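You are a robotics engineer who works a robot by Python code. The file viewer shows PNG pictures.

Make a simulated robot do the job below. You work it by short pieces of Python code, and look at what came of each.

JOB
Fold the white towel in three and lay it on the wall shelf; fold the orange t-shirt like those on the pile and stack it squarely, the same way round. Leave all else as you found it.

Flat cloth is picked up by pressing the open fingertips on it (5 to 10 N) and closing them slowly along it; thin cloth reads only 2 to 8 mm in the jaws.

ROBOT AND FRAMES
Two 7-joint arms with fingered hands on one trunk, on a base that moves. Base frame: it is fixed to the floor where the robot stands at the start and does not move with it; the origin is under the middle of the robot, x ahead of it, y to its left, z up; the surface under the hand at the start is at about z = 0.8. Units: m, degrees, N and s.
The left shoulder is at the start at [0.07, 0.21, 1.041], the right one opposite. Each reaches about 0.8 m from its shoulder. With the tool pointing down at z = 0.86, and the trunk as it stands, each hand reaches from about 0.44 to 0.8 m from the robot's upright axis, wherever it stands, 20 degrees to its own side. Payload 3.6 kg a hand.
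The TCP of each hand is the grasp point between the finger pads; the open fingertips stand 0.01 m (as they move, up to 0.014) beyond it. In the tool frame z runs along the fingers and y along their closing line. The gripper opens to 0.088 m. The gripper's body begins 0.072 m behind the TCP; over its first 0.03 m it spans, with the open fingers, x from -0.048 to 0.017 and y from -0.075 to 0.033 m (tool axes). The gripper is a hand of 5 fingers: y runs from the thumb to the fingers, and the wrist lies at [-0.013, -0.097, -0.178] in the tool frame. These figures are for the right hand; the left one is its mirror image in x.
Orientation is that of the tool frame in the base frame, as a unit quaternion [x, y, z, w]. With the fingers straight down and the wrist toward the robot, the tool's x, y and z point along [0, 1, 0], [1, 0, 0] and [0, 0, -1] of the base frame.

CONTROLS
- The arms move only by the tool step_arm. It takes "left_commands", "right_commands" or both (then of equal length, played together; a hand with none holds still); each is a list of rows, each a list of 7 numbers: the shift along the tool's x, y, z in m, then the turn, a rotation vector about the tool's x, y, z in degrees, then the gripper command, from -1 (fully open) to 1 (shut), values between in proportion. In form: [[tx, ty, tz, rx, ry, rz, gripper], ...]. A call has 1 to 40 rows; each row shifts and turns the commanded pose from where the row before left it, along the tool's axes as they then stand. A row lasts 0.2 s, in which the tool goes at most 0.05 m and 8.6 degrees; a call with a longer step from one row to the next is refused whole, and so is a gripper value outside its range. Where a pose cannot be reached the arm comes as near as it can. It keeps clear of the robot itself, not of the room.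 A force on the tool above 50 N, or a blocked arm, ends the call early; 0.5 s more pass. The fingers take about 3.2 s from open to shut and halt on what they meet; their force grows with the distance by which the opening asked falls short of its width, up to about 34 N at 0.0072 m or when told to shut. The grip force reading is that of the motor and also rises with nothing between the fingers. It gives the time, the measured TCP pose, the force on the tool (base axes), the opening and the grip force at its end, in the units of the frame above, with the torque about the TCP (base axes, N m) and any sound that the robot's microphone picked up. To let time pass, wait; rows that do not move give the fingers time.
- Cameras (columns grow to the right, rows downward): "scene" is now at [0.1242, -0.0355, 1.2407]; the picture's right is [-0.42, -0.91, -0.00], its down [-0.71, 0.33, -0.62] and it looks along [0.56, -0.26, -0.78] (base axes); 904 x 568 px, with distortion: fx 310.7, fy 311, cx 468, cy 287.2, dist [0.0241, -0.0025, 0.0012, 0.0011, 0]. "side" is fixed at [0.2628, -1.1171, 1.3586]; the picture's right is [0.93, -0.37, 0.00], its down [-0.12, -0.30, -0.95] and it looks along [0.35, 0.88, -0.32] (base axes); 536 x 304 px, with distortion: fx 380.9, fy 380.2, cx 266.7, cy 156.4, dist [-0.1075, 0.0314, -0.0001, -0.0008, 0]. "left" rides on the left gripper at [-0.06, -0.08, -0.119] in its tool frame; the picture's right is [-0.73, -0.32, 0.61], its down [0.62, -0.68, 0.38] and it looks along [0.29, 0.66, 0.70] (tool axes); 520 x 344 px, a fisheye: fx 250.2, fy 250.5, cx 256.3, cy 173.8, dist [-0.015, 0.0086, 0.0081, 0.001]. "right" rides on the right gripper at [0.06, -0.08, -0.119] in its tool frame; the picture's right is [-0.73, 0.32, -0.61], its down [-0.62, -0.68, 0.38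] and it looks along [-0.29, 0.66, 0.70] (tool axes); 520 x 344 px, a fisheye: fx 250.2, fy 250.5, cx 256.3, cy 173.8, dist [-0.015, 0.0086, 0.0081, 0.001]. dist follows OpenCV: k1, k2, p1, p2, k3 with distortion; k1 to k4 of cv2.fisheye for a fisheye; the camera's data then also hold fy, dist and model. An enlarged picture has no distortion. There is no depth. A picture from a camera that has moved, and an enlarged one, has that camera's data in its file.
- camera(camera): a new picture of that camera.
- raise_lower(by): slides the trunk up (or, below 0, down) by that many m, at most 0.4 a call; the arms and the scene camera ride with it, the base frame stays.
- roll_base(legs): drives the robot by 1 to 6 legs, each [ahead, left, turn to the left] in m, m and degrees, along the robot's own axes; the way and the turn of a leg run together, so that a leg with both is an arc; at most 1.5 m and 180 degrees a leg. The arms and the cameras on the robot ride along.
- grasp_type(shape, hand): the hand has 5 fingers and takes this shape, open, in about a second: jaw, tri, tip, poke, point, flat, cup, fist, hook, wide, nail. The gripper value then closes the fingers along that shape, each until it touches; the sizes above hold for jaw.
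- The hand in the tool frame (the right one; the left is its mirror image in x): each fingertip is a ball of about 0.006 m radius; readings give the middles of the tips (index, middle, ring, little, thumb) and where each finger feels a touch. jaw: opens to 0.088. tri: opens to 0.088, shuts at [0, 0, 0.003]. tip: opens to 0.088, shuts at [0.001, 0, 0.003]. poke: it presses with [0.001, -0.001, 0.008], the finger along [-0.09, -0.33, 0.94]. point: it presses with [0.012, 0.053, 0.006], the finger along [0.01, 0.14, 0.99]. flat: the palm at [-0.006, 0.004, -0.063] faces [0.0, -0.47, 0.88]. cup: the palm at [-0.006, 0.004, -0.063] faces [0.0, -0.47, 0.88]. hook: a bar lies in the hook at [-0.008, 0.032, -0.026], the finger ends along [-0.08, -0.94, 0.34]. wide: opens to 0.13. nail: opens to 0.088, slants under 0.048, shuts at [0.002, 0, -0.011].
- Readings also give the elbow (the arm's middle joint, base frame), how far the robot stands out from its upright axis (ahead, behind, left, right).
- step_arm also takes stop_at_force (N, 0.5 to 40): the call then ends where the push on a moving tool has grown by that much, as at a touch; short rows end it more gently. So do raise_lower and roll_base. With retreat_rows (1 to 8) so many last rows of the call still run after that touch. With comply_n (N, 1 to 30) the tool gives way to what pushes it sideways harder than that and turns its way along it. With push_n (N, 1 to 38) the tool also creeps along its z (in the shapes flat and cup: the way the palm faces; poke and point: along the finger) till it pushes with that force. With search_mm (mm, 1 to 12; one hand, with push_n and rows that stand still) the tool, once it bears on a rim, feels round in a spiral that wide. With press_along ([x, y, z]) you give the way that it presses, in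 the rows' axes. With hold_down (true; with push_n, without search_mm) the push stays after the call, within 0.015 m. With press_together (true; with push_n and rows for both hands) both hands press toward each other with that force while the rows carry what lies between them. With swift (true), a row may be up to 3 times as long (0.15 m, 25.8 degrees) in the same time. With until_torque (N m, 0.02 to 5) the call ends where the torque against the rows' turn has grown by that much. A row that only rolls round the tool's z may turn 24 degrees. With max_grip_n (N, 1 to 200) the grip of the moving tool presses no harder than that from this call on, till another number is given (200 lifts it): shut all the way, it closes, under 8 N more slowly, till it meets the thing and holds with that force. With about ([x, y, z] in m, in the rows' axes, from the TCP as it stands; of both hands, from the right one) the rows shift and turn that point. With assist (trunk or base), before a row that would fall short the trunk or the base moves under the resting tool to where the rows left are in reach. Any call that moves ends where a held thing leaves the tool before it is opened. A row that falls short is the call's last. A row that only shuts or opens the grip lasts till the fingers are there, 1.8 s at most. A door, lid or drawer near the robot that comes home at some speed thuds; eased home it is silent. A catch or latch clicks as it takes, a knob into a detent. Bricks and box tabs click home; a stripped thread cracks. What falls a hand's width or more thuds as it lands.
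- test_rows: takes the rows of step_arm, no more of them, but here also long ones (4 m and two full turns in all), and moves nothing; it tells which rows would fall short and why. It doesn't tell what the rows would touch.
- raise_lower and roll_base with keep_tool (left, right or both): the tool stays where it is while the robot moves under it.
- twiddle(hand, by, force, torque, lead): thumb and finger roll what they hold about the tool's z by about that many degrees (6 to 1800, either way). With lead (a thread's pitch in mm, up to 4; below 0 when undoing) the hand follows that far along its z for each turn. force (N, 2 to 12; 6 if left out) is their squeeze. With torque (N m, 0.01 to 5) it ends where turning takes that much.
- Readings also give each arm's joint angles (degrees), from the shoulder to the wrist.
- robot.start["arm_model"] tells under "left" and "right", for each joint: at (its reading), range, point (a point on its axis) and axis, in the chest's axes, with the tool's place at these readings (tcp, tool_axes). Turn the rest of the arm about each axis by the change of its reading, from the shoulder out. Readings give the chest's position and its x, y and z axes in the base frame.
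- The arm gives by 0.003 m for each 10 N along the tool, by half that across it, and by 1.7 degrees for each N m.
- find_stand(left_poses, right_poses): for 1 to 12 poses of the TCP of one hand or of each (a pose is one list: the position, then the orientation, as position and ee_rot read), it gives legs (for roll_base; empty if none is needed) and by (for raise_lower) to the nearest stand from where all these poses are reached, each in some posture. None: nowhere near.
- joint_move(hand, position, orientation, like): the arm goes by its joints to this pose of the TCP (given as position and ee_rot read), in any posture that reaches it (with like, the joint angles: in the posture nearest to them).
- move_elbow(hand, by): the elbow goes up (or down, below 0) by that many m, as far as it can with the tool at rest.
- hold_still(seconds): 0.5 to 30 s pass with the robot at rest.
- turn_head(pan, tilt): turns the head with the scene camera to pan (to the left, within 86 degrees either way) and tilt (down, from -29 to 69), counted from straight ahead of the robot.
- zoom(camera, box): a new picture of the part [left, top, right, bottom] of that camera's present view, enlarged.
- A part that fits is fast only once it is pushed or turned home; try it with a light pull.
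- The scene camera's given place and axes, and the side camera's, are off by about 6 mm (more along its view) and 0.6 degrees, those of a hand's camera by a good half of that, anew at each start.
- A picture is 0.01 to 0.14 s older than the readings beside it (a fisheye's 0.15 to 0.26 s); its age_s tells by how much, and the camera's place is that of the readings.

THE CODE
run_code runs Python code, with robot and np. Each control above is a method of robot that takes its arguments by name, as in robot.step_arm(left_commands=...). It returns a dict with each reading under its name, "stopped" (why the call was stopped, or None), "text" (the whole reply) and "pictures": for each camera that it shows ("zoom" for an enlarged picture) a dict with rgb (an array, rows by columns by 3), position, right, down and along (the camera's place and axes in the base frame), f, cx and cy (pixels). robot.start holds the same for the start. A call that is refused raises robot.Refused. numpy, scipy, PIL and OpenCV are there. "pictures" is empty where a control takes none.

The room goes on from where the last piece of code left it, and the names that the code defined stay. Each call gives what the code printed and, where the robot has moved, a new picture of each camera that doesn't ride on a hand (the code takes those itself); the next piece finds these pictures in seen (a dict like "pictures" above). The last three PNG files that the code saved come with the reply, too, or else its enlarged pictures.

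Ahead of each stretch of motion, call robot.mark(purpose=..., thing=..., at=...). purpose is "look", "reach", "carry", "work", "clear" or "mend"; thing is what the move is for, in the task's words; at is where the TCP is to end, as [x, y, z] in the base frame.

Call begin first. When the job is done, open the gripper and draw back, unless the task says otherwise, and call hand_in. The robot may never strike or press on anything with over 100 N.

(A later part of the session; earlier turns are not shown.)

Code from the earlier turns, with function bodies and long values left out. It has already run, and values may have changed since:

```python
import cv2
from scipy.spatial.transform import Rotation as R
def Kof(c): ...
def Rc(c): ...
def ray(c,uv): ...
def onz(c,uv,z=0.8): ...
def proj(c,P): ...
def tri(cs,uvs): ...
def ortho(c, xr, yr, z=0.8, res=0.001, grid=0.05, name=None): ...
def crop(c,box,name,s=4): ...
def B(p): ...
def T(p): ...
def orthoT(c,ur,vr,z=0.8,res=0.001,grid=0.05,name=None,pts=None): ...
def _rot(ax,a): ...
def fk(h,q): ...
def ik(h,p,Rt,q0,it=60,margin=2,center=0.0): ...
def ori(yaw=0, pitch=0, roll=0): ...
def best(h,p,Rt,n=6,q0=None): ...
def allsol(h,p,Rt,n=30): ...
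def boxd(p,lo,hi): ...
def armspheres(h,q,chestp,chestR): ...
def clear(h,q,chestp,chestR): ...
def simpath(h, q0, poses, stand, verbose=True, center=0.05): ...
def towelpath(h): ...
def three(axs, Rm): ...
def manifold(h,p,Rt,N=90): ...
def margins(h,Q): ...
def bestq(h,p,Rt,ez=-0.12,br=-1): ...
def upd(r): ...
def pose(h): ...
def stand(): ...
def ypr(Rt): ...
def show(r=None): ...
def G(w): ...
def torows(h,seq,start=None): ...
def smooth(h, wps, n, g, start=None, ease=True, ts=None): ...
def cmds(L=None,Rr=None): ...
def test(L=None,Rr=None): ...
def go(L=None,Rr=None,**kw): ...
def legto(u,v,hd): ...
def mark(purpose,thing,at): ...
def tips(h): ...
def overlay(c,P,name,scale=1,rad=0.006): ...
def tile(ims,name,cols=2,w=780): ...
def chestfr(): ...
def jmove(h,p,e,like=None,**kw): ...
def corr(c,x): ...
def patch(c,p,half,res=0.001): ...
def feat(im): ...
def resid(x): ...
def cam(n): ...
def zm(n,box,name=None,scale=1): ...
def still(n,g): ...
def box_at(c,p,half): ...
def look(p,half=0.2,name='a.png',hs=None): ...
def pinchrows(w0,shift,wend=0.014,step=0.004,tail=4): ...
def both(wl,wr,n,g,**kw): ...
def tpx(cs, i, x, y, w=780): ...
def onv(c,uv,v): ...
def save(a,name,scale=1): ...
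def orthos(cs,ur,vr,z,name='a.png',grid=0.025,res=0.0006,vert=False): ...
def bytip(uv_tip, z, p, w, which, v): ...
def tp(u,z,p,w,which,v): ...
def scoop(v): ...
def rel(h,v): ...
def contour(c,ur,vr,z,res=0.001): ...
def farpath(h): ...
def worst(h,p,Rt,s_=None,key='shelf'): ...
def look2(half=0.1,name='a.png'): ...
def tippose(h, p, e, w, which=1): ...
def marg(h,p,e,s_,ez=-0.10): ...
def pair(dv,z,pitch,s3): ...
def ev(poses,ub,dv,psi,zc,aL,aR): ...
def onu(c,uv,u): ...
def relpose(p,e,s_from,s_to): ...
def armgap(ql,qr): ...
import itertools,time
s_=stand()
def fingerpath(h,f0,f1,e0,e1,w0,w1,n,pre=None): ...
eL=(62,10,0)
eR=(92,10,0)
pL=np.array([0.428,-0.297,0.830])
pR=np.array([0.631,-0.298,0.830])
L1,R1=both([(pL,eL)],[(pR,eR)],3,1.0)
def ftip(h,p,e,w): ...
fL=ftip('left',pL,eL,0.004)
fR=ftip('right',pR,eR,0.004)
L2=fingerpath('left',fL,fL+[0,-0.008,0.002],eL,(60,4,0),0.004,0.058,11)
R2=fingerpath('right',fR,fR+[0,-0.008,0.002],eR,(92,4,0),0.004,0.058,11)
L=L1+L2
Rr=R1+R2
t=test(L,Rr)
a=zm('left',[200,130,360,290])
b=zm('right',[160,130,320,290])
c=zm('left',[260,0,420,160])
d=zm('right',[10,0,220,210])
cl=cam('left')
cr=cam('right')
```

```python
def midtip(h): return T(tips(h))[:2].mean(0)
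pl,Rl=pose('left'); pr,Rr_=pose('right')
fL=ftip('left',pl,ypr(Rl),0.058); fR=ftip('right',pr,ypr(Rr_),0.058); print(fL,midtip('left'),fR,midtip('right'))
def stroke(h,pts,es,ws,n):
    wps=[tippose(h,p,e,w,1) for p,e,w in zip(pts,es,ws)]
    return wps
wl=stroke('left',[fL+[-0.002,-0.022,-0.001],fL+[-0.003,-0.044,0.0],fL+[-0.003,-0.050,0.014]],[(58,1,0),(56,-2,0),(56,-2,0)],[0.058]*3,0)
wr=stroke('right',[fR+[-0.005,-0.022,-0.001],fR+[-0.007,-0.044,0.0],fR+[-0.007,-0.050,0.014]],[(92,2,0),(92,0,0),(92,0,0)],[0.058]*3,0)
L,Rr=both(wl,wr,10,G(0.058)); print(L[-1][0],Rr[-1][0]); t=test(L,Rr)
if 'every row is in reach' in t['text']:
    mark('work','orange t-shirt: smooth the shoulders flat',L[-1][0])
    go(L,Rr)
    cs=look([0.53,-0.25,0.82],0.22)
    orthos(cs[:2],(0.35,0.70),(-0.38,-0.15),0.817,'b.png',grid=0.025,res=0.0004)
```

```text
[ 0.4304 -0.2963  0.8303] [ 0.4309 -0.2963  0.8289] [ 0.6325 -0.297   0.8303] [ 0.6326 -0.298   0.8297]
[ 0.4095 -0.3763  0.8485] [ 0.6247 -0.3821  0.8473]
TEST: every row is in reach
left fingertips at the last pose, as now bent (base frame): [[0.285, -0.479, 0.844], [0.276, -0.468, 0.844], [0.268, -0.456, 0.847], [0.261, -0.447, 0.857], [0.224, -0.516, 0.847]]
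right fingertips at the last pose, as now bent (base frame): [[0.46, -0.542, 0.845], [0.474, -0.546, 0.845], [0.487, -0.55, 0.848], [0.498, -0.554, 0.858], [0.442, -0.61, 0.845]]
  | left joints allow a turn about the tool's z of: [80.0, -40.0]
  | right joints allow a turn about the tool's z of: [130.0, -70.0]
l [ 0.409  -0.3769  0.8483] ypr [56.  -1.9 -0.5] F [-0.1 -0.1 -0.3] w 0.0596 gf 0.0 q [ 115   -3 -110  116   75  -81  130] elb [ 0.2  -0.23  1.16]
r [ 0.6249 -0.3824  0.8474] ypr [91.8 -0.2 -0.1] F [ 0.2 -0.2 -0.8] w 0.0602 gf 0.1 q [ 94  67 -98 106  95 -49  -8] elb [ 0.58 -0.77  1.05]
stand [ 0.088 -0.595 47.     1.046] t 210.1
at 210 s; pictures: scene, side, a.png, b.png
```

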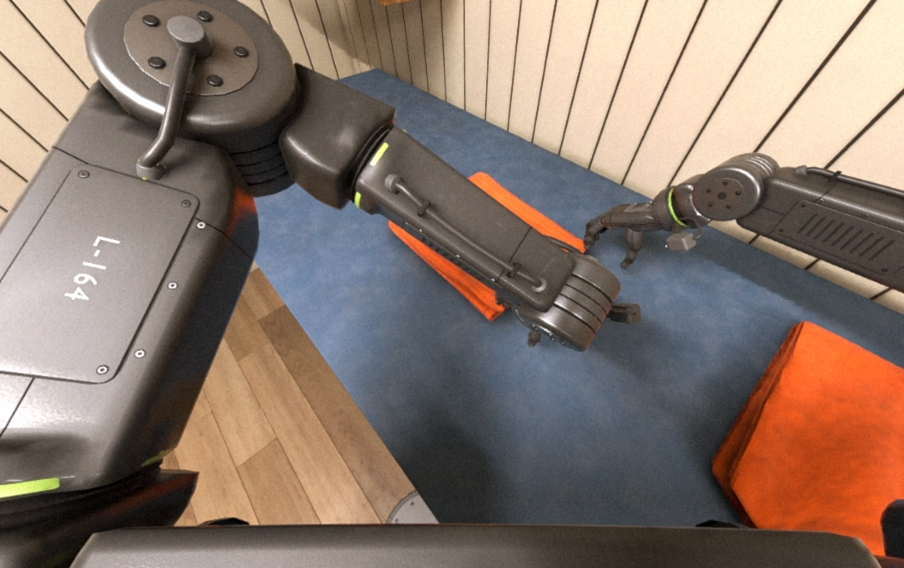

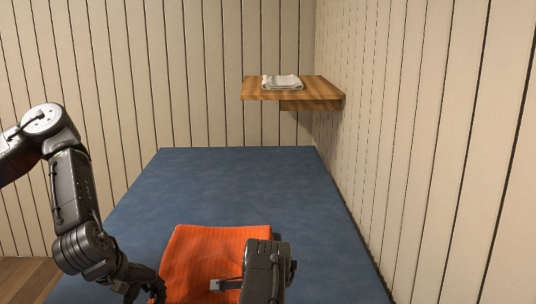

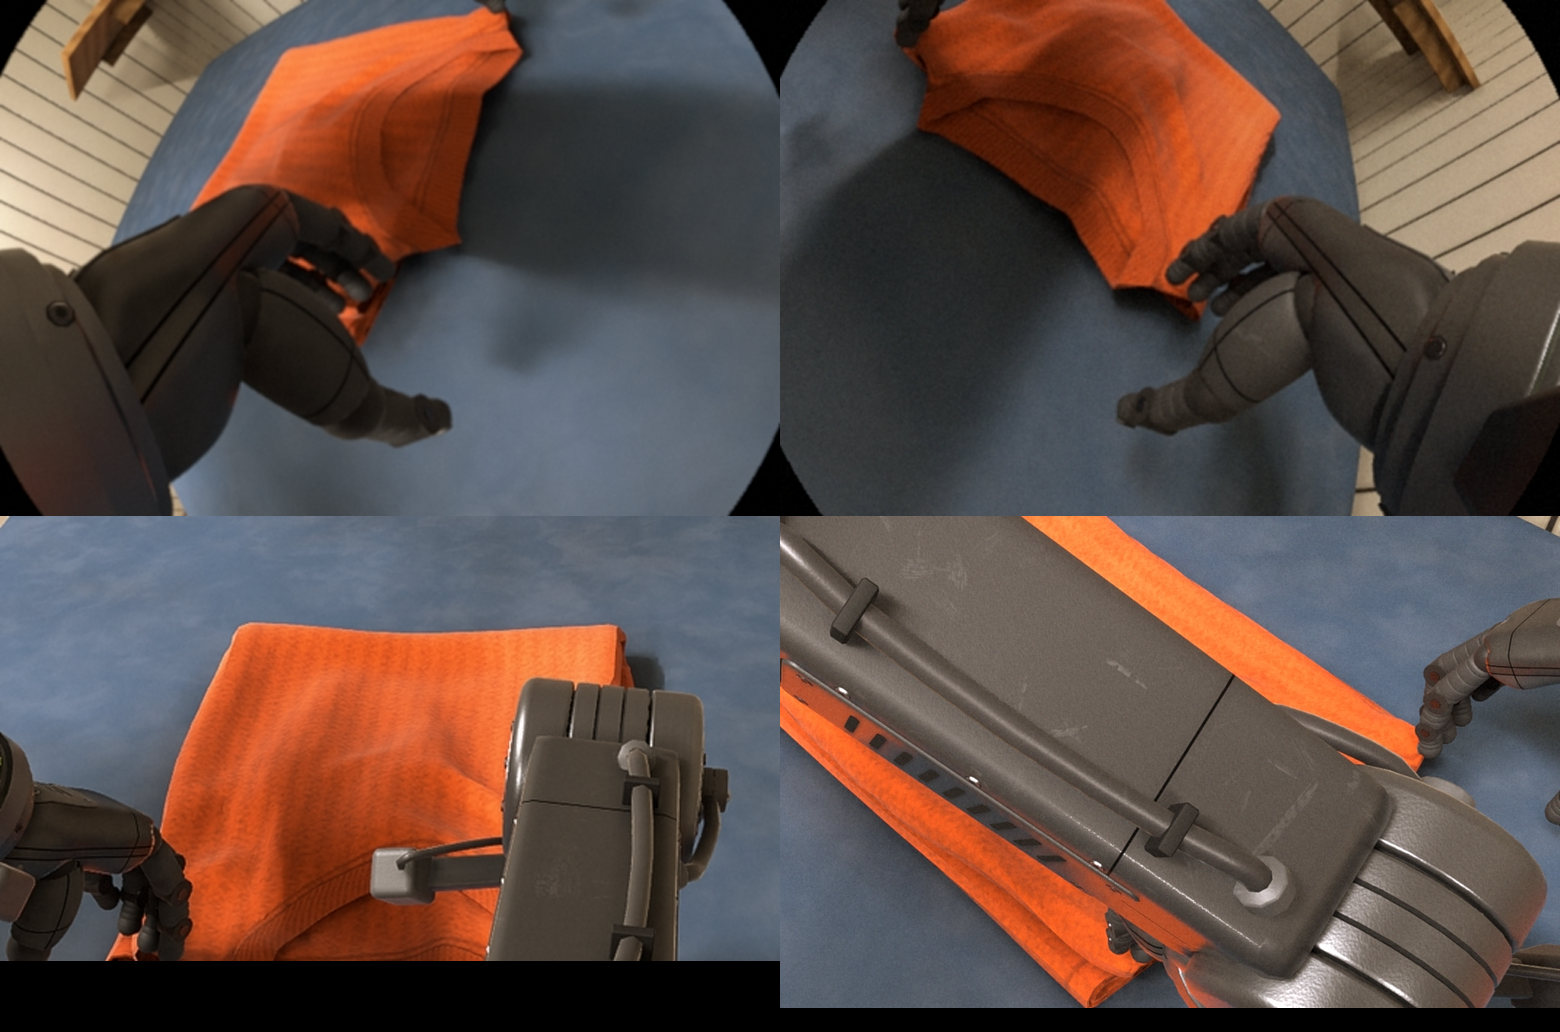

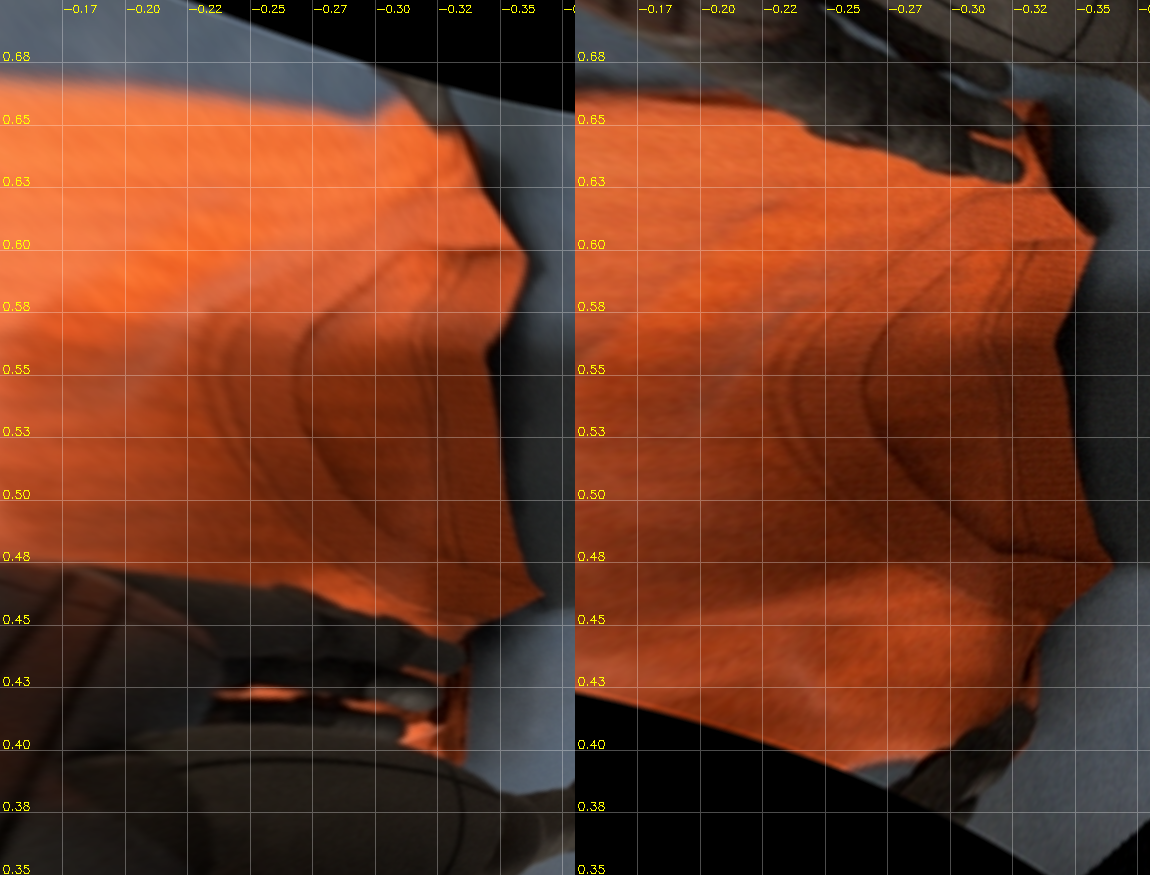

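```python
a=zm('left',[170,130,330,290]); b=zm('right',[170,100,330,260])
c=zm('scene',box_at(cam('scene'),[0.40,-0.31,0.82],0.07)); d=zm('right',[40,0,160,120])
tile([a['rgb'],b['rgb'],c['rgb'],d['rgb']],'a.png')
path=[(0.74,1.15,12),(0.72,1.10,12),(0.60,0.98,16),(0.465,0.86,20),(0.435,0.86,10),(0.375,0.86,0)]
res=[]
for ub,vb,hd,zc in itertools.product((-0.08,-0.05,-0.02,0.01),(-0.60,-0.66,-0.72),(10,0,-10,-20),(1.10,1.16,1.22)):
    st=(ub,vb,hd,zc)
    # clearance of the rounded-square base to the table leg
    Rz=R.from_euler('z',-hd,degrees=True).as_matrix()[:2,:2]
    q=np.abs(Rz@(np.array([0.183,-0.953])-[ub,vb])); dd=np.maximum(q-0.185,0); gap=np.linalg.norm(dd)-0.045
    if gap<0.05: continue
    ml=[marg('left',(u,-0.704,z),(-24,p,0),st) for u,z,p in path]; mr=[marg('right',(u,-0.906,z),(14,p,0),st) for u,z,p in path]
    res.append((min(ml+mr),st,round(gap,3),np.round(ml),np.round(mr)))
res.sort(key=lambda x:-x[0])
for x in res[:15]: print(x)
```

```text
(9.41586316890698, (0.01, -0.66, 0, 1.22), np.float64(0.063), array([13., 29., 33., 13., 16., 15.]), array([35., 40., 38., 22., 18.,  9.]))
(2.5179739525558205, (0.01, -0.6, -10, 1.22), np.float64(0.096), array([25., 35., 28.,  8., 11., 12.]), array([ 3., 23., 50., 33., 28., 19.]))
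(0.6358123875544521, (0.01, -0.66, 0, 1.16), np.float64(0.063), array([ 1., 25., 34., 13., 17., 17.]), array([29., 37., 36., 14., 10.,  2.]))
(-9, (-0.08, -0.6, 10, 1.1), np.float64(0.164), array([-9., -9.,  6., 24., 21., 19.]), array([-9., -9., 40., -9., -9., -9.]))
(-9, (-0.08, -0.6, 10, 1.16), np.float64(0.164), array([-9., -9.,  5., 22., 21., 19.]), array([-9., -9., 47.,  7., -9., -9.]))
(-9, (-0.08, -0.6, 10, 1.22), np.float64(0.164), array([-9., -9.,  3., 17., 18., 19.]), array([-9.,  5., 55., 38., 33., -9.]))
(-9, (-0.08, -0.6, 0, 1.1), np.float64(0.14), array([-9., -9., 25., 26., 28., 25.]), array([-9., -9., 45., 31., 28., 20.]))
(-9, (-0.08, -0.6, 0, 1.16), np.float64(0.14), array([-9., -9., 25., 27., 27., 25.]), array([-9., -9., 48., 36., 32., 23.]))
(-9, (-0.08, -0.6, 0, 1.22), np.float64(0.14), array([-9., -9., 24., 28., 27., 25.]), array([-9., -9., 52., 44., 39., 29.]))
(-9, (-0.08, -0.6, -10, 1.1), np.float64(0.134), array([-9., -9., 35., 22., 23., 22.]), array([-9., -9., 42., 39., 35., 27.]))
(-9, (-0.08, -0.6, -10, 1.16), np.float64(0.134), array([-9., -9., 38., 21., 22., 22.]), array([-9., -9., 42., 44., 40., 30.]))
(-9, (-0.08, -0.6, -10, 1.22), np.float64(0.134), array([-9., -9., 38., 22., 23., 21.]), array([-9., -9., 39., 51., 46., 36.]))
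(-9, (-0.08, -0.6, -20, 1.1), np.float64(0.146), array([-9., -9., 32., 17., 19., 18.]), array([-9., -9., 25., 48., 44., 35.]))
(-9, (-0.08, -0.6, -20, 1.16), np.float64(0.146), array([-9.,  1., 34., 16., 18., 17.]), array([-9., -9., 24., 53., 47., 39.]))
(-9, (-0.08, -0.6, -20, 1.22), np.float64(0.146), array([-9.,  9., 34., 17., 19., 18.]), array([-9., -9., 20., 42., 46., 42.]))
at 210 s; pictures: a.png
```

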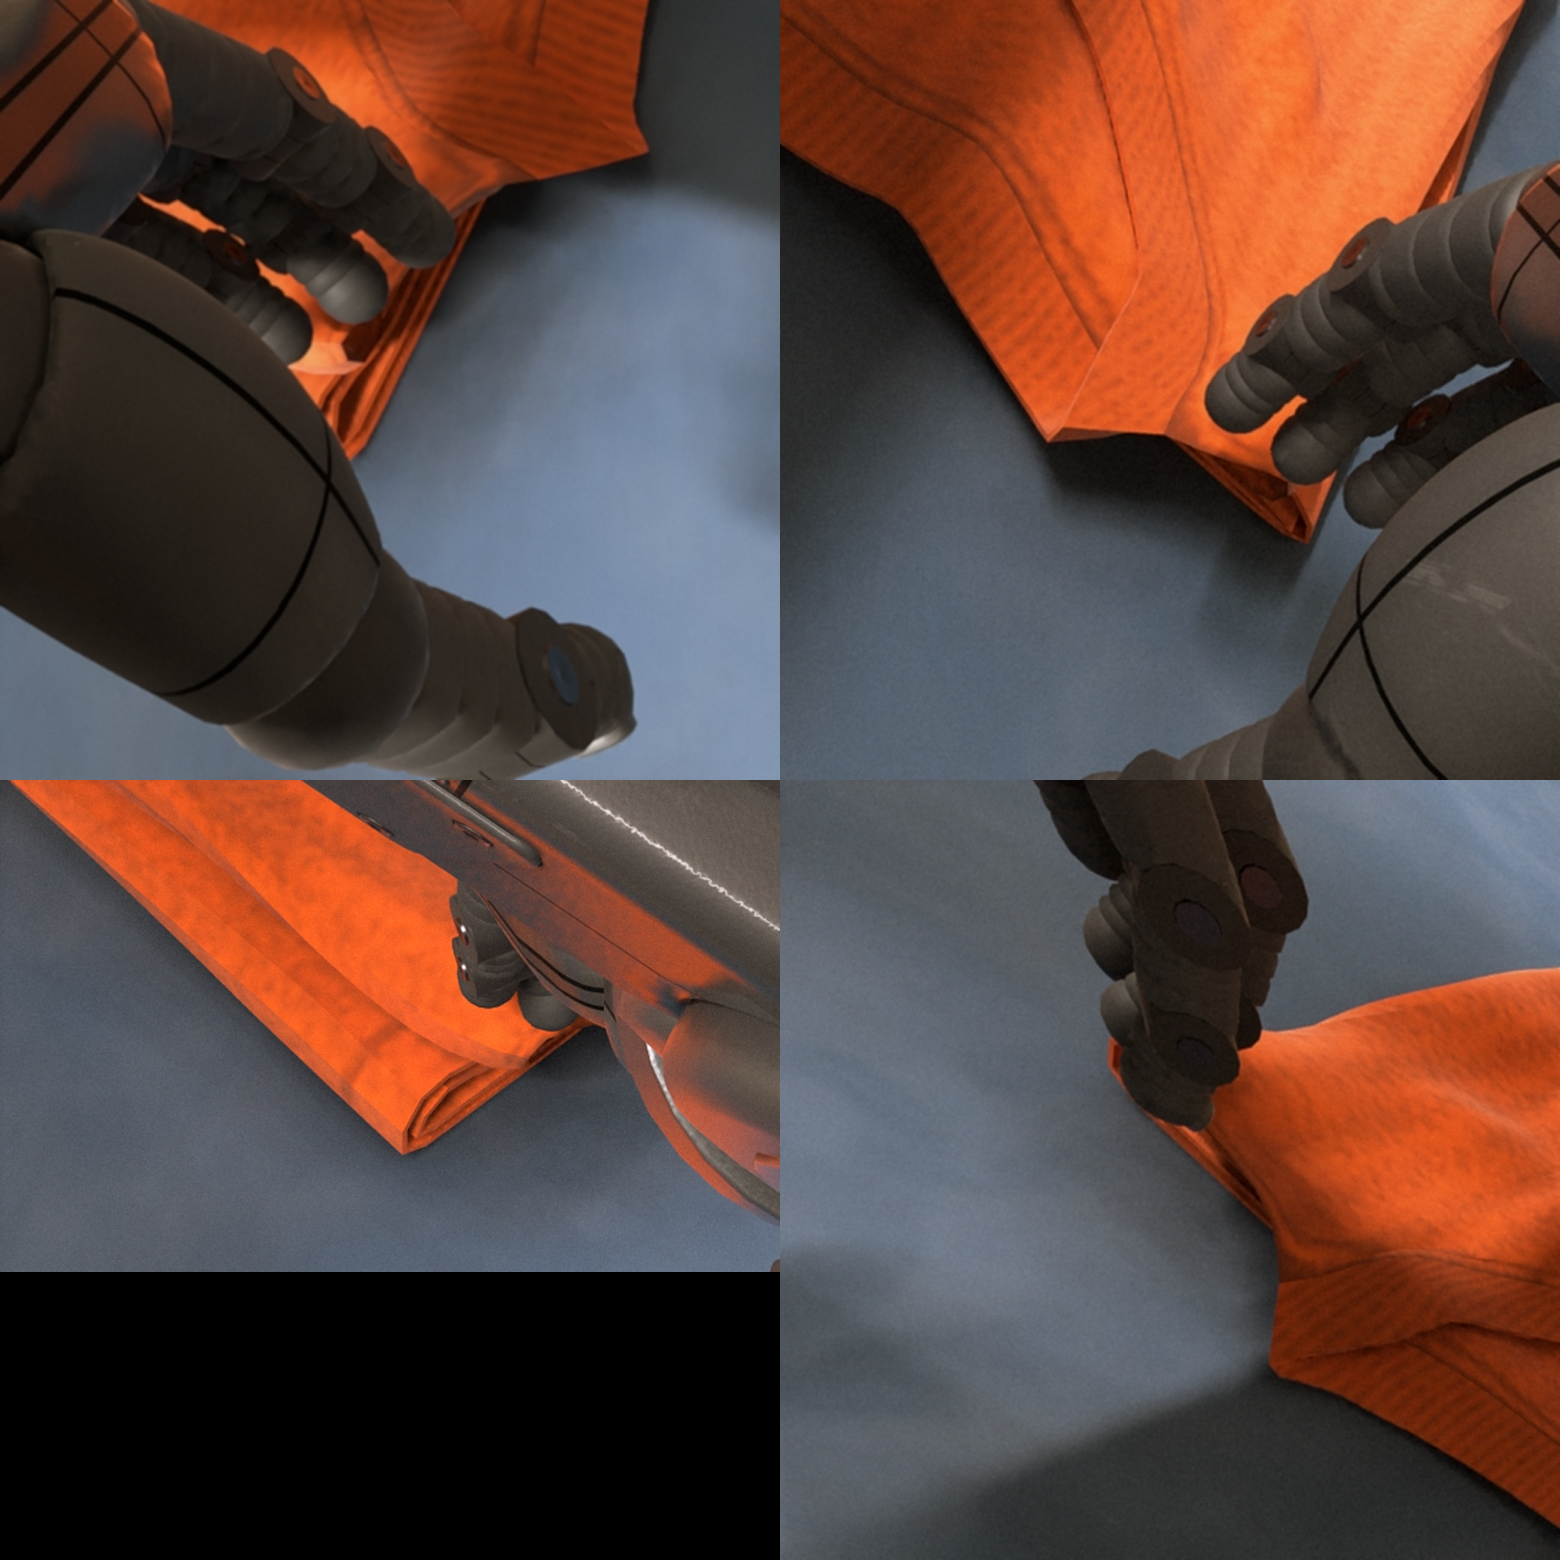

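```python
W=0.056
eL=(65,9,0); eR=(100,9,0)
pL,_=tippose('left',[0.436,-0.283,0.819],eL,W,1); pR,_=tippose('right',[0.632,-0.283,0.819],eR,W,1)
print(pL,pR)
for h,p,e in(('left',pL,eL),('right',pR,eR)):
    print(h,'thumb',p+ori(*e)@np.array([0,-W/2-0.006,0.001]))
wl=[(pose('left')[0]+[0.003,0.025,0.008],(59,2,0)),(pL+[0,0,0.025],(64,8,0)),(pL,eL)]
wr=[(pose('right')[0]+[0.003,0.025,0.008],(95,3,0)),(pR+[0,0,0.025],(100,8,0)),(pR,eR)]
L,Rr=both(wl,wr,11,G(W)); t=test(L,Rr)
if 'every row is in reach' in t['text']:
    mark('reach','orange t-shirt: collar-end corners, all layers',pL)
    go(L,Rr)
    r=robot.step_arm(left_commands=still(5,G(W)),right_commands=still(5,G(W)),push_n=7); show(r)
    for h in('left','right'): print(T(tips(h)).round(4))
    a=zm('left',[190,130,360,300]); b=zm('right',[160,130,330,300])
    tile([a['rgb'],b['rgb'],cam('left')['rgb'],cam('right')['rgb']],'a.png')
```

```text
[ 0.4234 -0.3147  0.8166] [ 0.6359 -0.3169  0.8166]
left thumb [ 0.4093 -0.345   0.8103]
right thumb [ 0.6417 -0.3498  0.8103]
TEST: every row is in reach
left fingertips at the last pose, as now bent (base frame): [[0.317, -0.421, 0.819], [0.307, -0.411, 0.819], [0.297, -0.402, 0.823], [0.287, -0.395, 0.832], [0.263, -0.466, 0.809]]
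right fingertips at the last pose, as now bent (base frame): [[0.488, -0.484, 0.819], [0.503, -0.485, 0.82], [0.516, -0.488, 0.822], [0.527, -0.493, 0.832], [0.48, -0.553, 0.808]]
  | left joints allow a turn about the tool's z of: [210.0, -30.0]
  | right joints allow a turn about the tool's z of: [10.0, -60.0]
l [ 0.4236 -0.3148  0.8173] ypr [64.9  8.7  0.3] F [ 0.  -0.3 -0.3] w 0.0572 gf 0.1 q [ 116   -8 -122  112   69  -81  140] elb [ 0.22 -0.24  1.16]
r [ 0.6362 -0.3167  0.8172] ypr [100.    8.7   0.1] F [0.5 0.3 0.3] w 0.0582 gf 0.1 q [ 85  58 -95  91 109 -39 -31] elb [ 0.59 -0.72  1.03]
stand [ 0.089 -0.594 47.     1.045] t 212.9
  | left_mean force: [-0.6, -0.36, 5.26]
  | left_touch: [-, -, -, -, [-0.0032, -0.0378, 0.0097]]
  | right_mean force: [1.12, -1.14, 5.14]
  | right_touch: [-, -, -, -, [0.0032, -0.0395, 0.009]]
  | left joints allow a turn about the tool's z of: [210.0, -30.0]
  | right joints allow a turn about the tool's z of: [10.0, -60.0]
l [ 0.4238 -0.3147  0.8151] ypr [64.9  8.4  0.2] F [-0.3 -0.2  5.1] w 0.0552 gf 0.0 q [ 116   -8 -122  111   69  -81  140] elb [ 0.22 -0.24  1.16]
r [ 0.6356 -0.3162  0.8153] ypr [100.1   8.6  -0. ] F [ 1.4 -0.7  7.7] w 0.0572 gf 0.0 q [ 85  57 -95  91 109 -39 -31] elb [ 0.59 -0.71  1.03]
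stand [ 0.087 -0.595 47.     1.045] t 214.6
[[ 0.4429 -0.2861  0.8169]
 [ 0.4301 -0.2805  0.8172]
 [ 0.4177 -0.273   0.8212]
 [ 0.4066 -0.2703  0.83  ]
 [ 0.4099 -0.345   0.8071]]
[[ 0.6241 -0.284   0.8175]
 [ 0.6393 -0.2816  0.8175]
 [ 0.6522 -0.2797  0.8206]
 [ 0.6643 -0.2782  0.8304]
 [ 0.6423 -0.3498  0.8072]]
at 215 s; pictures: scene, side, a.png
```

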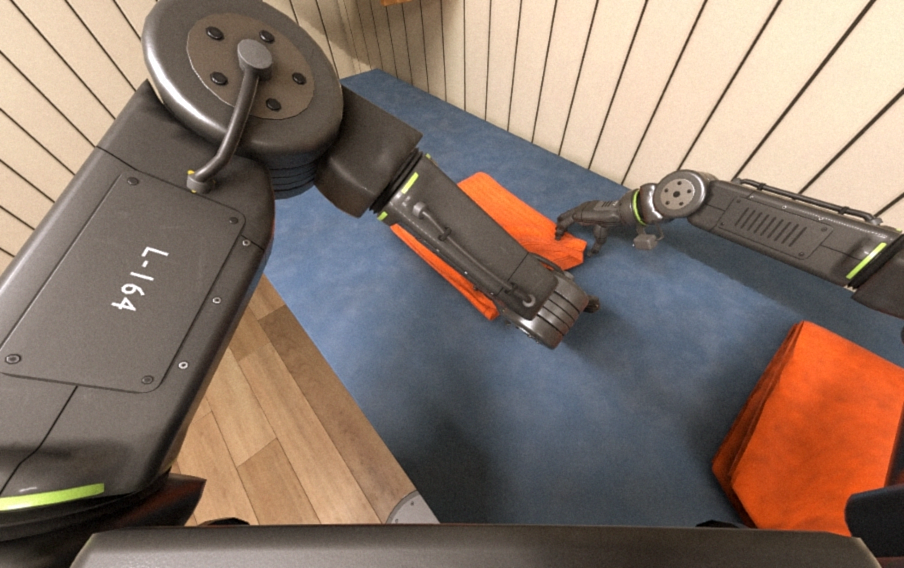

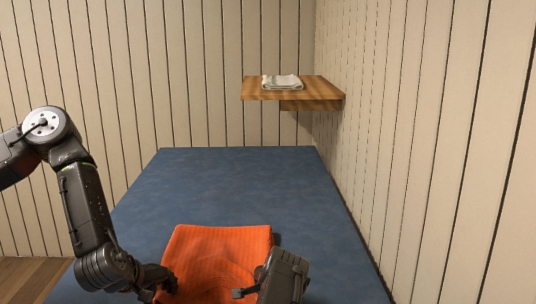

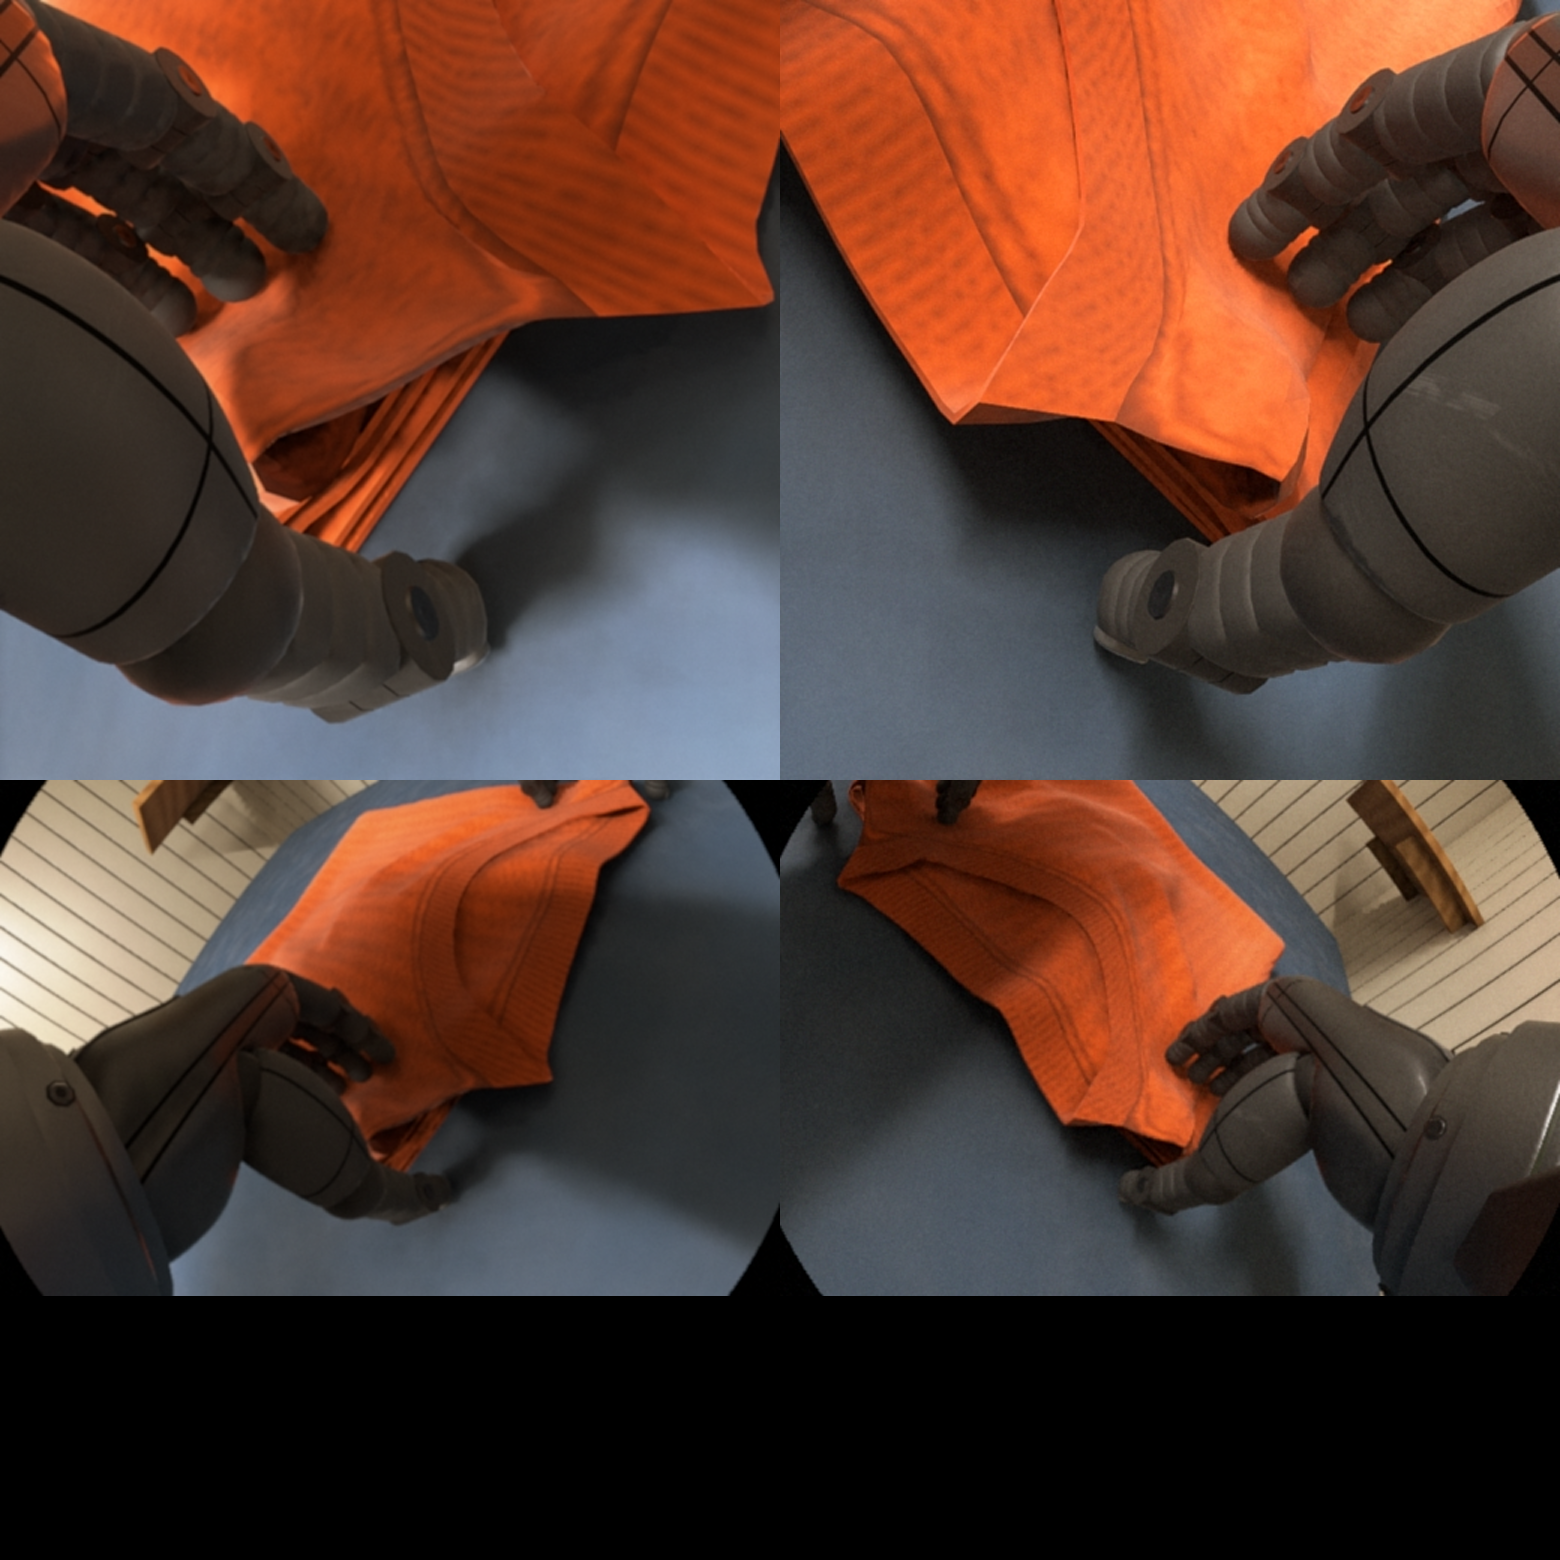

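```python
ws=np.linspace(0.056,0.016,11); pit=np.interp(ws,[0.016,0.02,0.028,0.038,0.048,0.056],[19,17.5,13.5,10,8.5,8.5])
def scoop(h,yaw):
    f=midtip(h).copy(); ps=[]
    for k,(w,p) in enumerate(zip(ws,pit)):
        ff=f.copy(); ff[2]=f[2]-0.002*min(1,k/2)
        ps.append((tippose(h,ff,(yaw,p,0),w,1)[0],ori(yaw,p,0)))
    rows=[]
    for (p0,R0_),(p1,R1_),w in zip(ps[:-1],ps[1:],ws[1:]):
        rows.append([*map(float,R0_.T@(p1-p0)),*map(float,R.from_matrix(R0_.T@R1_).as_rotvec(degrees=True)),G(w)])
    rows.append([0,0.002,0,-1,0,0,1.0]); return rows+still(4,1.0)
rl=scoop('left',65); rr=scoop('right',100); print(np.round(rl,4))
t=robot.test_rows(left_commands=rl,right_commands=rr); print(t['text'][:500])
if 'every row is in reach' in t['text']:
    mark('work','orange t-shirt: grip all layers at the collar end',[0.433,-0.294,0.816])
    r=robot.step_arm(left_commands=rl,right_commands=rr,push_n=7); show(r)
    for h in('left','right'): print(T(tips(h)).round(4))
    a=zm('left',[190,110,360,280]); b=zm('right',[160,110,330,280])
    tile([a['rgb'],b['rgb'],cam('left')['rgb'],cam('right')['rgb']],'a.png')
```

```text
[[-0.      0.0019  0.001   0.      0.      0.     -0.1818]
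 [-0.      0.0019  0.001   0.      0.      0.     -0.0909]
 [ 0.      0.002   0.0003 -0.6     0.      0.      0.    ]
 [-0.      0.002   0.0003 -0.6    -0.     -0.      0.0909]
 [ 0.      0.002   0.0004 -1.      0.      0.      0.1818]
 [-0.      0.0019  0.0005 -1.4     0.      0.      0.2727]
 [-0.      0.0019  0.0005 -1.4     0.      0.      0.3636]
 [ 0.      0.0019  0.0006 -2.     -0.     -0.      0.4545]
 [ 0.      0.0019  0.0006 -2.     -0.      0.      0.5455]
 [ 0.      0.0019  0.0004 -1.5     0.     -0.      0.6364]
 [ 0.      0.002   0.     -1.      0.      0.      1.    ]
 [ 0.      0.      0.      0.      0.      0.      1.    ]
 [ 0.      0.      0.      0.      0.      0.      1.    ]
 [ 0.      0.      0.      0.      0.      0.      1.    ]
 [ 0.      0.      0.      0.      0.      0.      1.    ]]
every row is in reach
left fingertips at the last pose, as now bent (base frame): [[0.331, -0.407, 0.821], [0.321, -0.397, 0.821], [0.312, -0.387, 0.824], [0.301, -0.381, 0.833], [0.281, -0.449, 0.798]]
right fingertips at the last pose, as now bent (base frame): [[0.492, -0.462, 0.82], [0.505, -0.465, 0.82], [0.519, -0.469, 0.823], [0.53, -0.474, 0.832], [0.485, -0.527, 0.796]]
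  | left_mean force: [-0.37, -1.26, 4.3]
  | right_mean force: [-0.59, -2.72, 5.62]
  | left joints allow a turn about the tool's z of: [220.0, 0.0]
  | right joints allow a turn about the tool's z of: [10.0, -70.0]
l [ 0.4337 -0.2939  0.8132] ypr [64.8 20.5  0.2] F [ 1.5 -0.6  5.2] w 0.009 gf 21.7 q [ 119  -16 -130  110   65  -82  149] elb [ 0.23 -0.28  1.17]
r [ 0.6314 -0.2944  0.8134] ypr [100.3  20.8  -0.1] F [ 0.7 -3.   6.7] w 0.011 gf 21.8 q [ 75  58 -87  90 119 -30 -44] elb [ 0.59 -0.72  1.  ]
stand [ 0.087 -0.596 47.     1.045] t 218.4
[[ 0.4384 -0.2822  0.8148]
 [ 0.4289 -0.2804  0.814 ]
 [ 0.4146 -0.2762  0.8147]
 [ 0.4029 -0.2758  0.8253]
 [ 0.4329 -0.2966  0.8124]]
[[ 0.6243 -0.2814  0.8157]
 [ 0.6381 -0.2804  0.8148]
 [ 0.6527 -0.2849  0.815 ]
 [ 0.6664 -0.2839  0.8254]
 [ 0.6304 -0.2968  0.8148]]
at 219 s; pictures: scene, side, a.png
```

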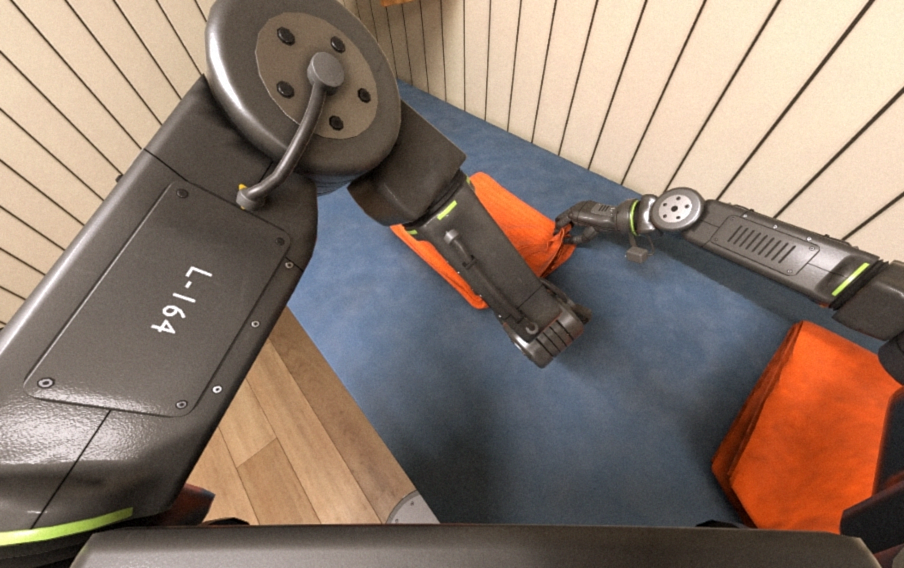

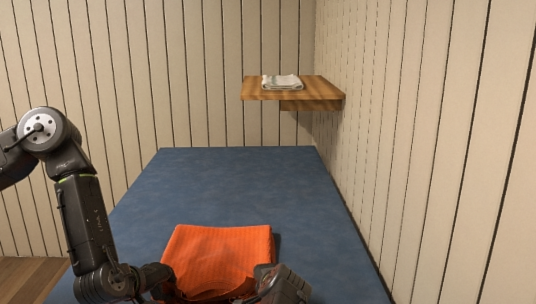

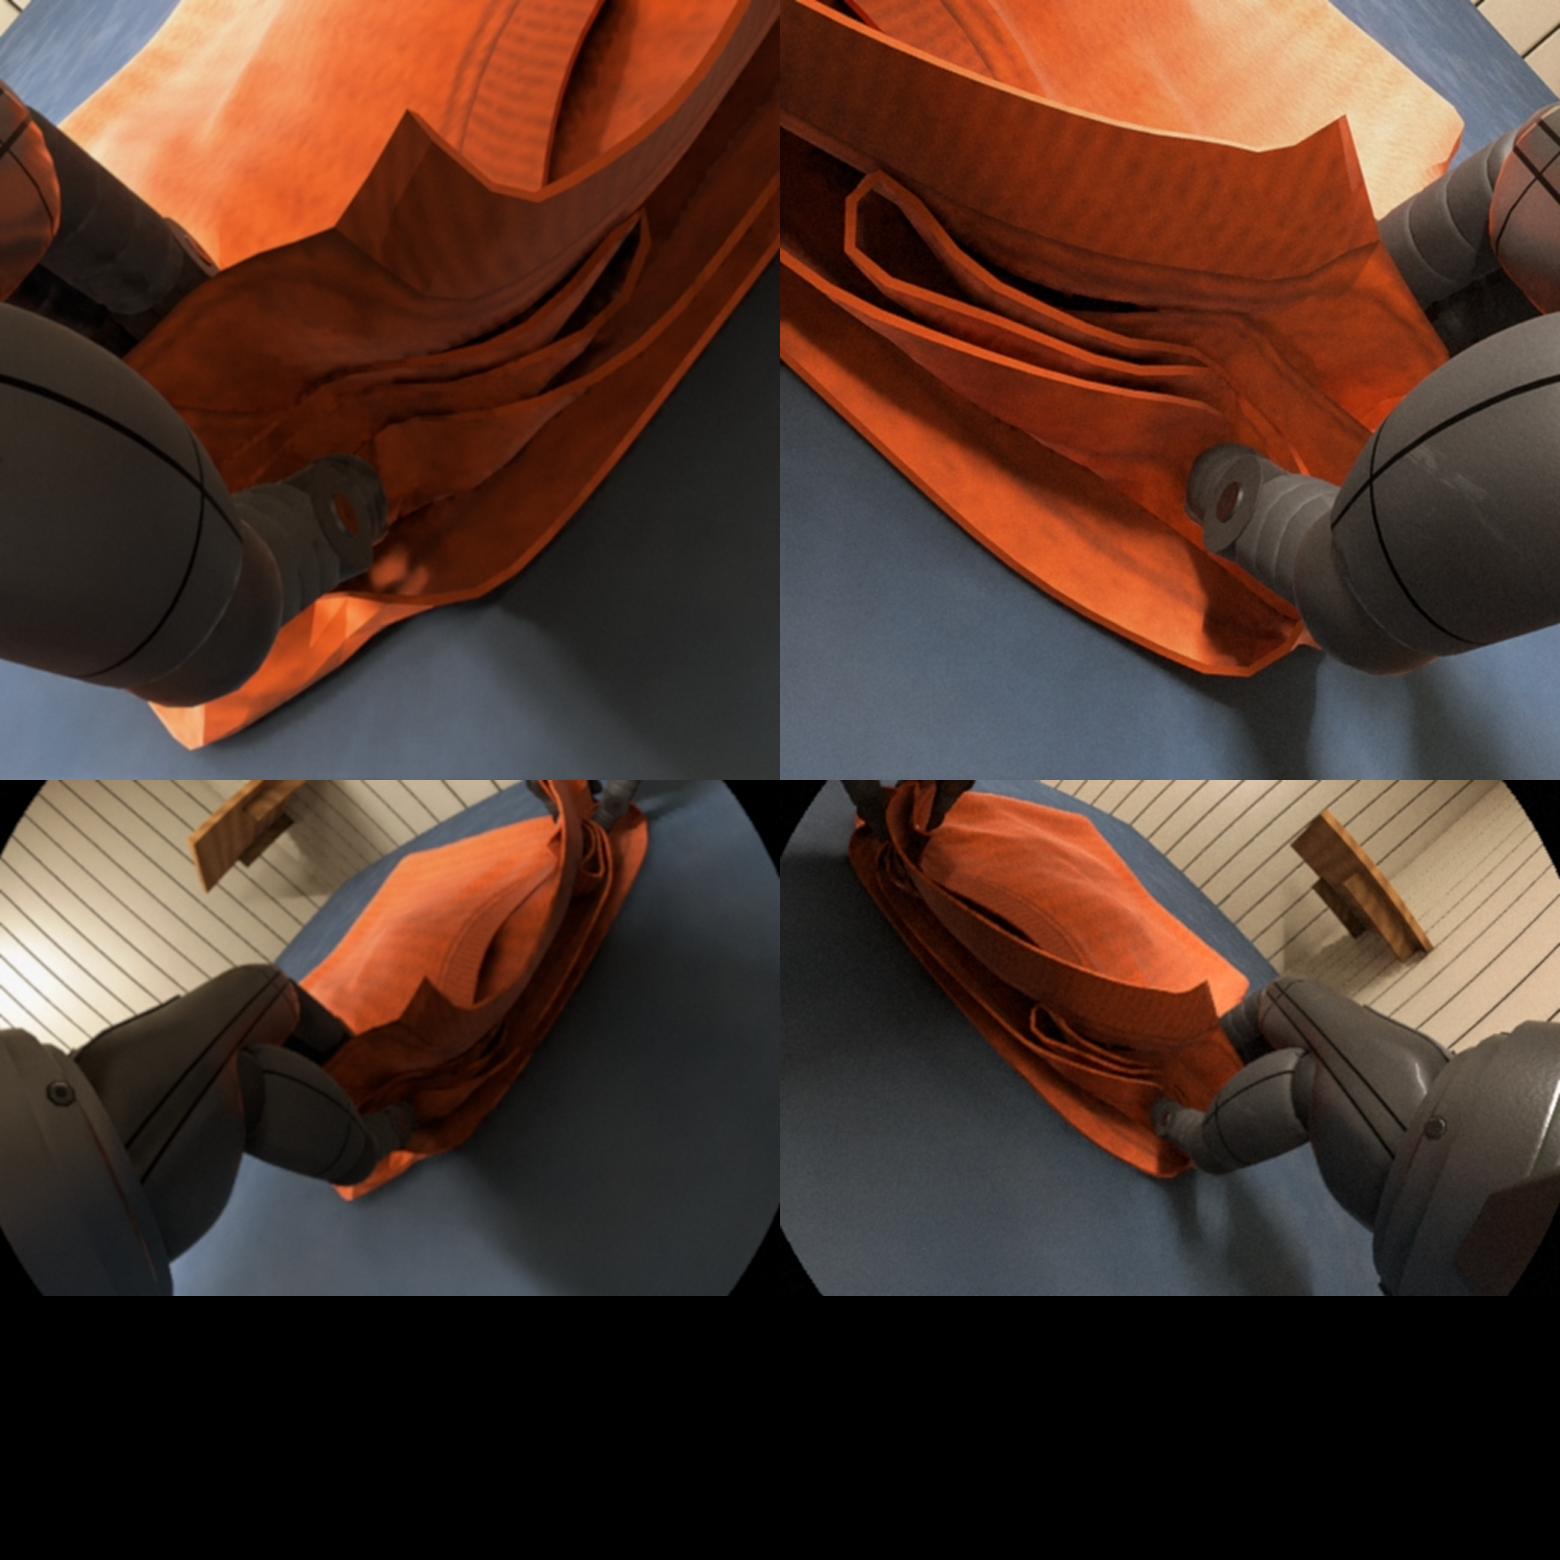

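```python
pc=cam('side')['position']; print(T(pc))
ims=[]
cands={n:cam(n) for n in('scene','left','right')}
for n,c in robot.start['pictures'].items():
    if n!='side': cands['start_'+n]=c
for k,v in list(globals().items()):
    if isinstance(v,dict) and 'rgb' in v and 'along' in v: cands['g_'+k]=v
    if isinstance(v,list) and len(v) and all(isinstance(x,dict) and 'rgb' in x and 'along' in x for x in v):
        for i,x in enumerate(v): cands['g_%s%d'%(k,i)]=x
for n,c in cands.items():
    d=pc-np.array(c['position']); dist=np.linalg.norm(d)
    if dist<0.05: continue
    ang=np.degrees(np.arccos(d@np.array(c['along'])/dist))
    try: uv=proj(c,pc)[0]
    except Exception as e: continue
    H,Wd=c['rgb'].shape[:2]
    if ang<80 and 0<uv[0]<Wd and 0<uv[1]<H:
        print(n,round(ang),uv.round(),round(dist,2)); im=c['rgb'].copy(); cv2.circle(im,(int(uv[0]),int(uv[1])),12,(0,255,0),1); ims.append(im)
print(len(ims))
if ims: tile(ims[:4],'a.png')
```

```text
[ 0.6317 -0.9628  1.3573]
g_c3 44 [641.  37.] 0.91
1
at 219 s; pictures: a.png
```

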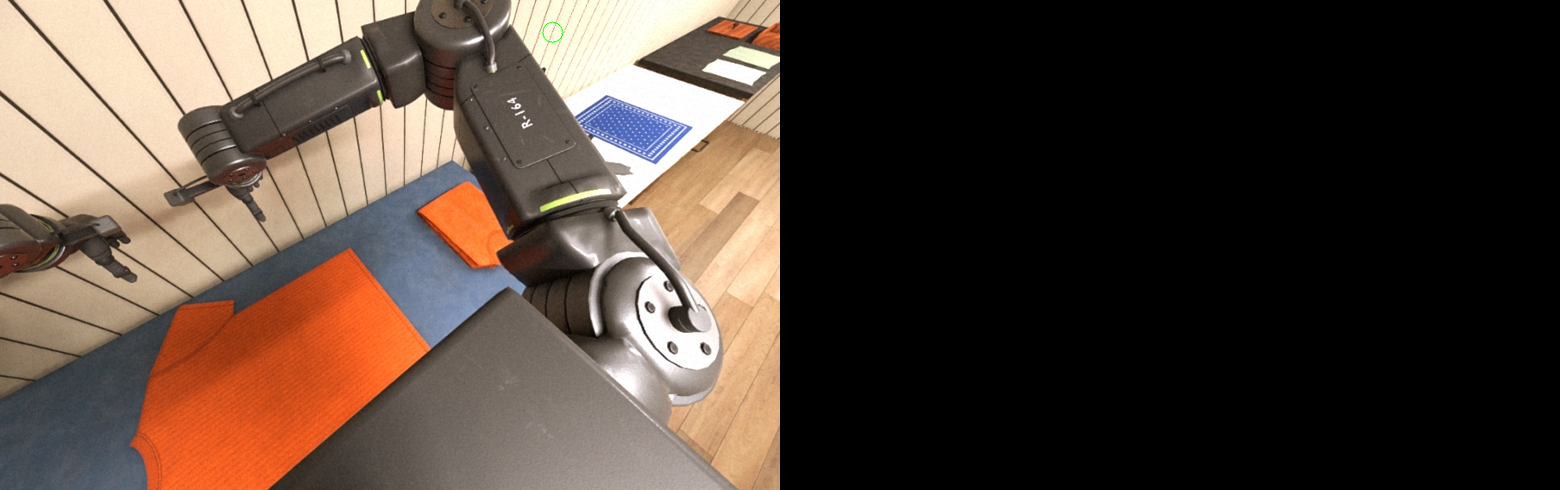

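```python
wl=[((0.433,-0.280,0.86),(65,16,0)),((0.432,-0.235,0.93),(66,10,0))]
wr=[((0.633,-0.281,0.86),(100,16,0)),((0.634,-0.236,0.93),(100,10,0))]
L,Rr=both(wl,wr,10,1.0); t=test(L,Rr)
if 'every row is in reach' in t['text']:
    mark('carry','orange t-shirt to the pile',[0.465,-0.705,0.86])
    go(L,Rr)
    cs=look([0.53,-0.2,0.86],0.24)
    a=zm('left',[190,110,360,280]); b=zm('right',[160,110,330,280])
    tile([a['rgb'],b['rgb']],'b.png')
```

```text
TEST: every row is in reach
left fingertips at the last pose, as now bent (base frame): [[0.333, -0.362, 0.926], [0.324, -0.356, 0.926], [0.312, -0.347, 0.927], [0.302, -0.341, 0.938], [0.323, -0.374, 0.927]]
right fingertips at the last pose, as now bent (base frame): [[0.511, -0.426, 0.925], [0.525, -0.43, 0.924], [0.538, -0.439, 0.926], [0.551, -0.441, 0.937], [0.511, -0.442, 0.928]]
  | left joints allow a turn about the tool's z of: [70.0, -40.0]
  | right joints allow a turn about the tool's z of: [140.0, -40.0]
l [ 0.4321 -0.235   0.9267] ypr [66. 10. -0.] F [-0.3 -0.3 -1.4] w 0.0046 gf 22.2 q [ 133    3 -124  110   80  -72  123] elb [ 0.15 -0.23  1.24]
r [ 0.6355 -0.235   0.9265] ypr [99.6  9.9  0.2] F [ 0.4 -0.5 -1. ] w 0.0082 gf 21.6 q [ 95  44 -91  77 111 -50 -25] elb [ 0.59 -0.64  1.07]
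stand [ 0.089 -0.594 47.     1.045] t 221.8
at 222 s; pictures: scene, side, a.png, b.png
```

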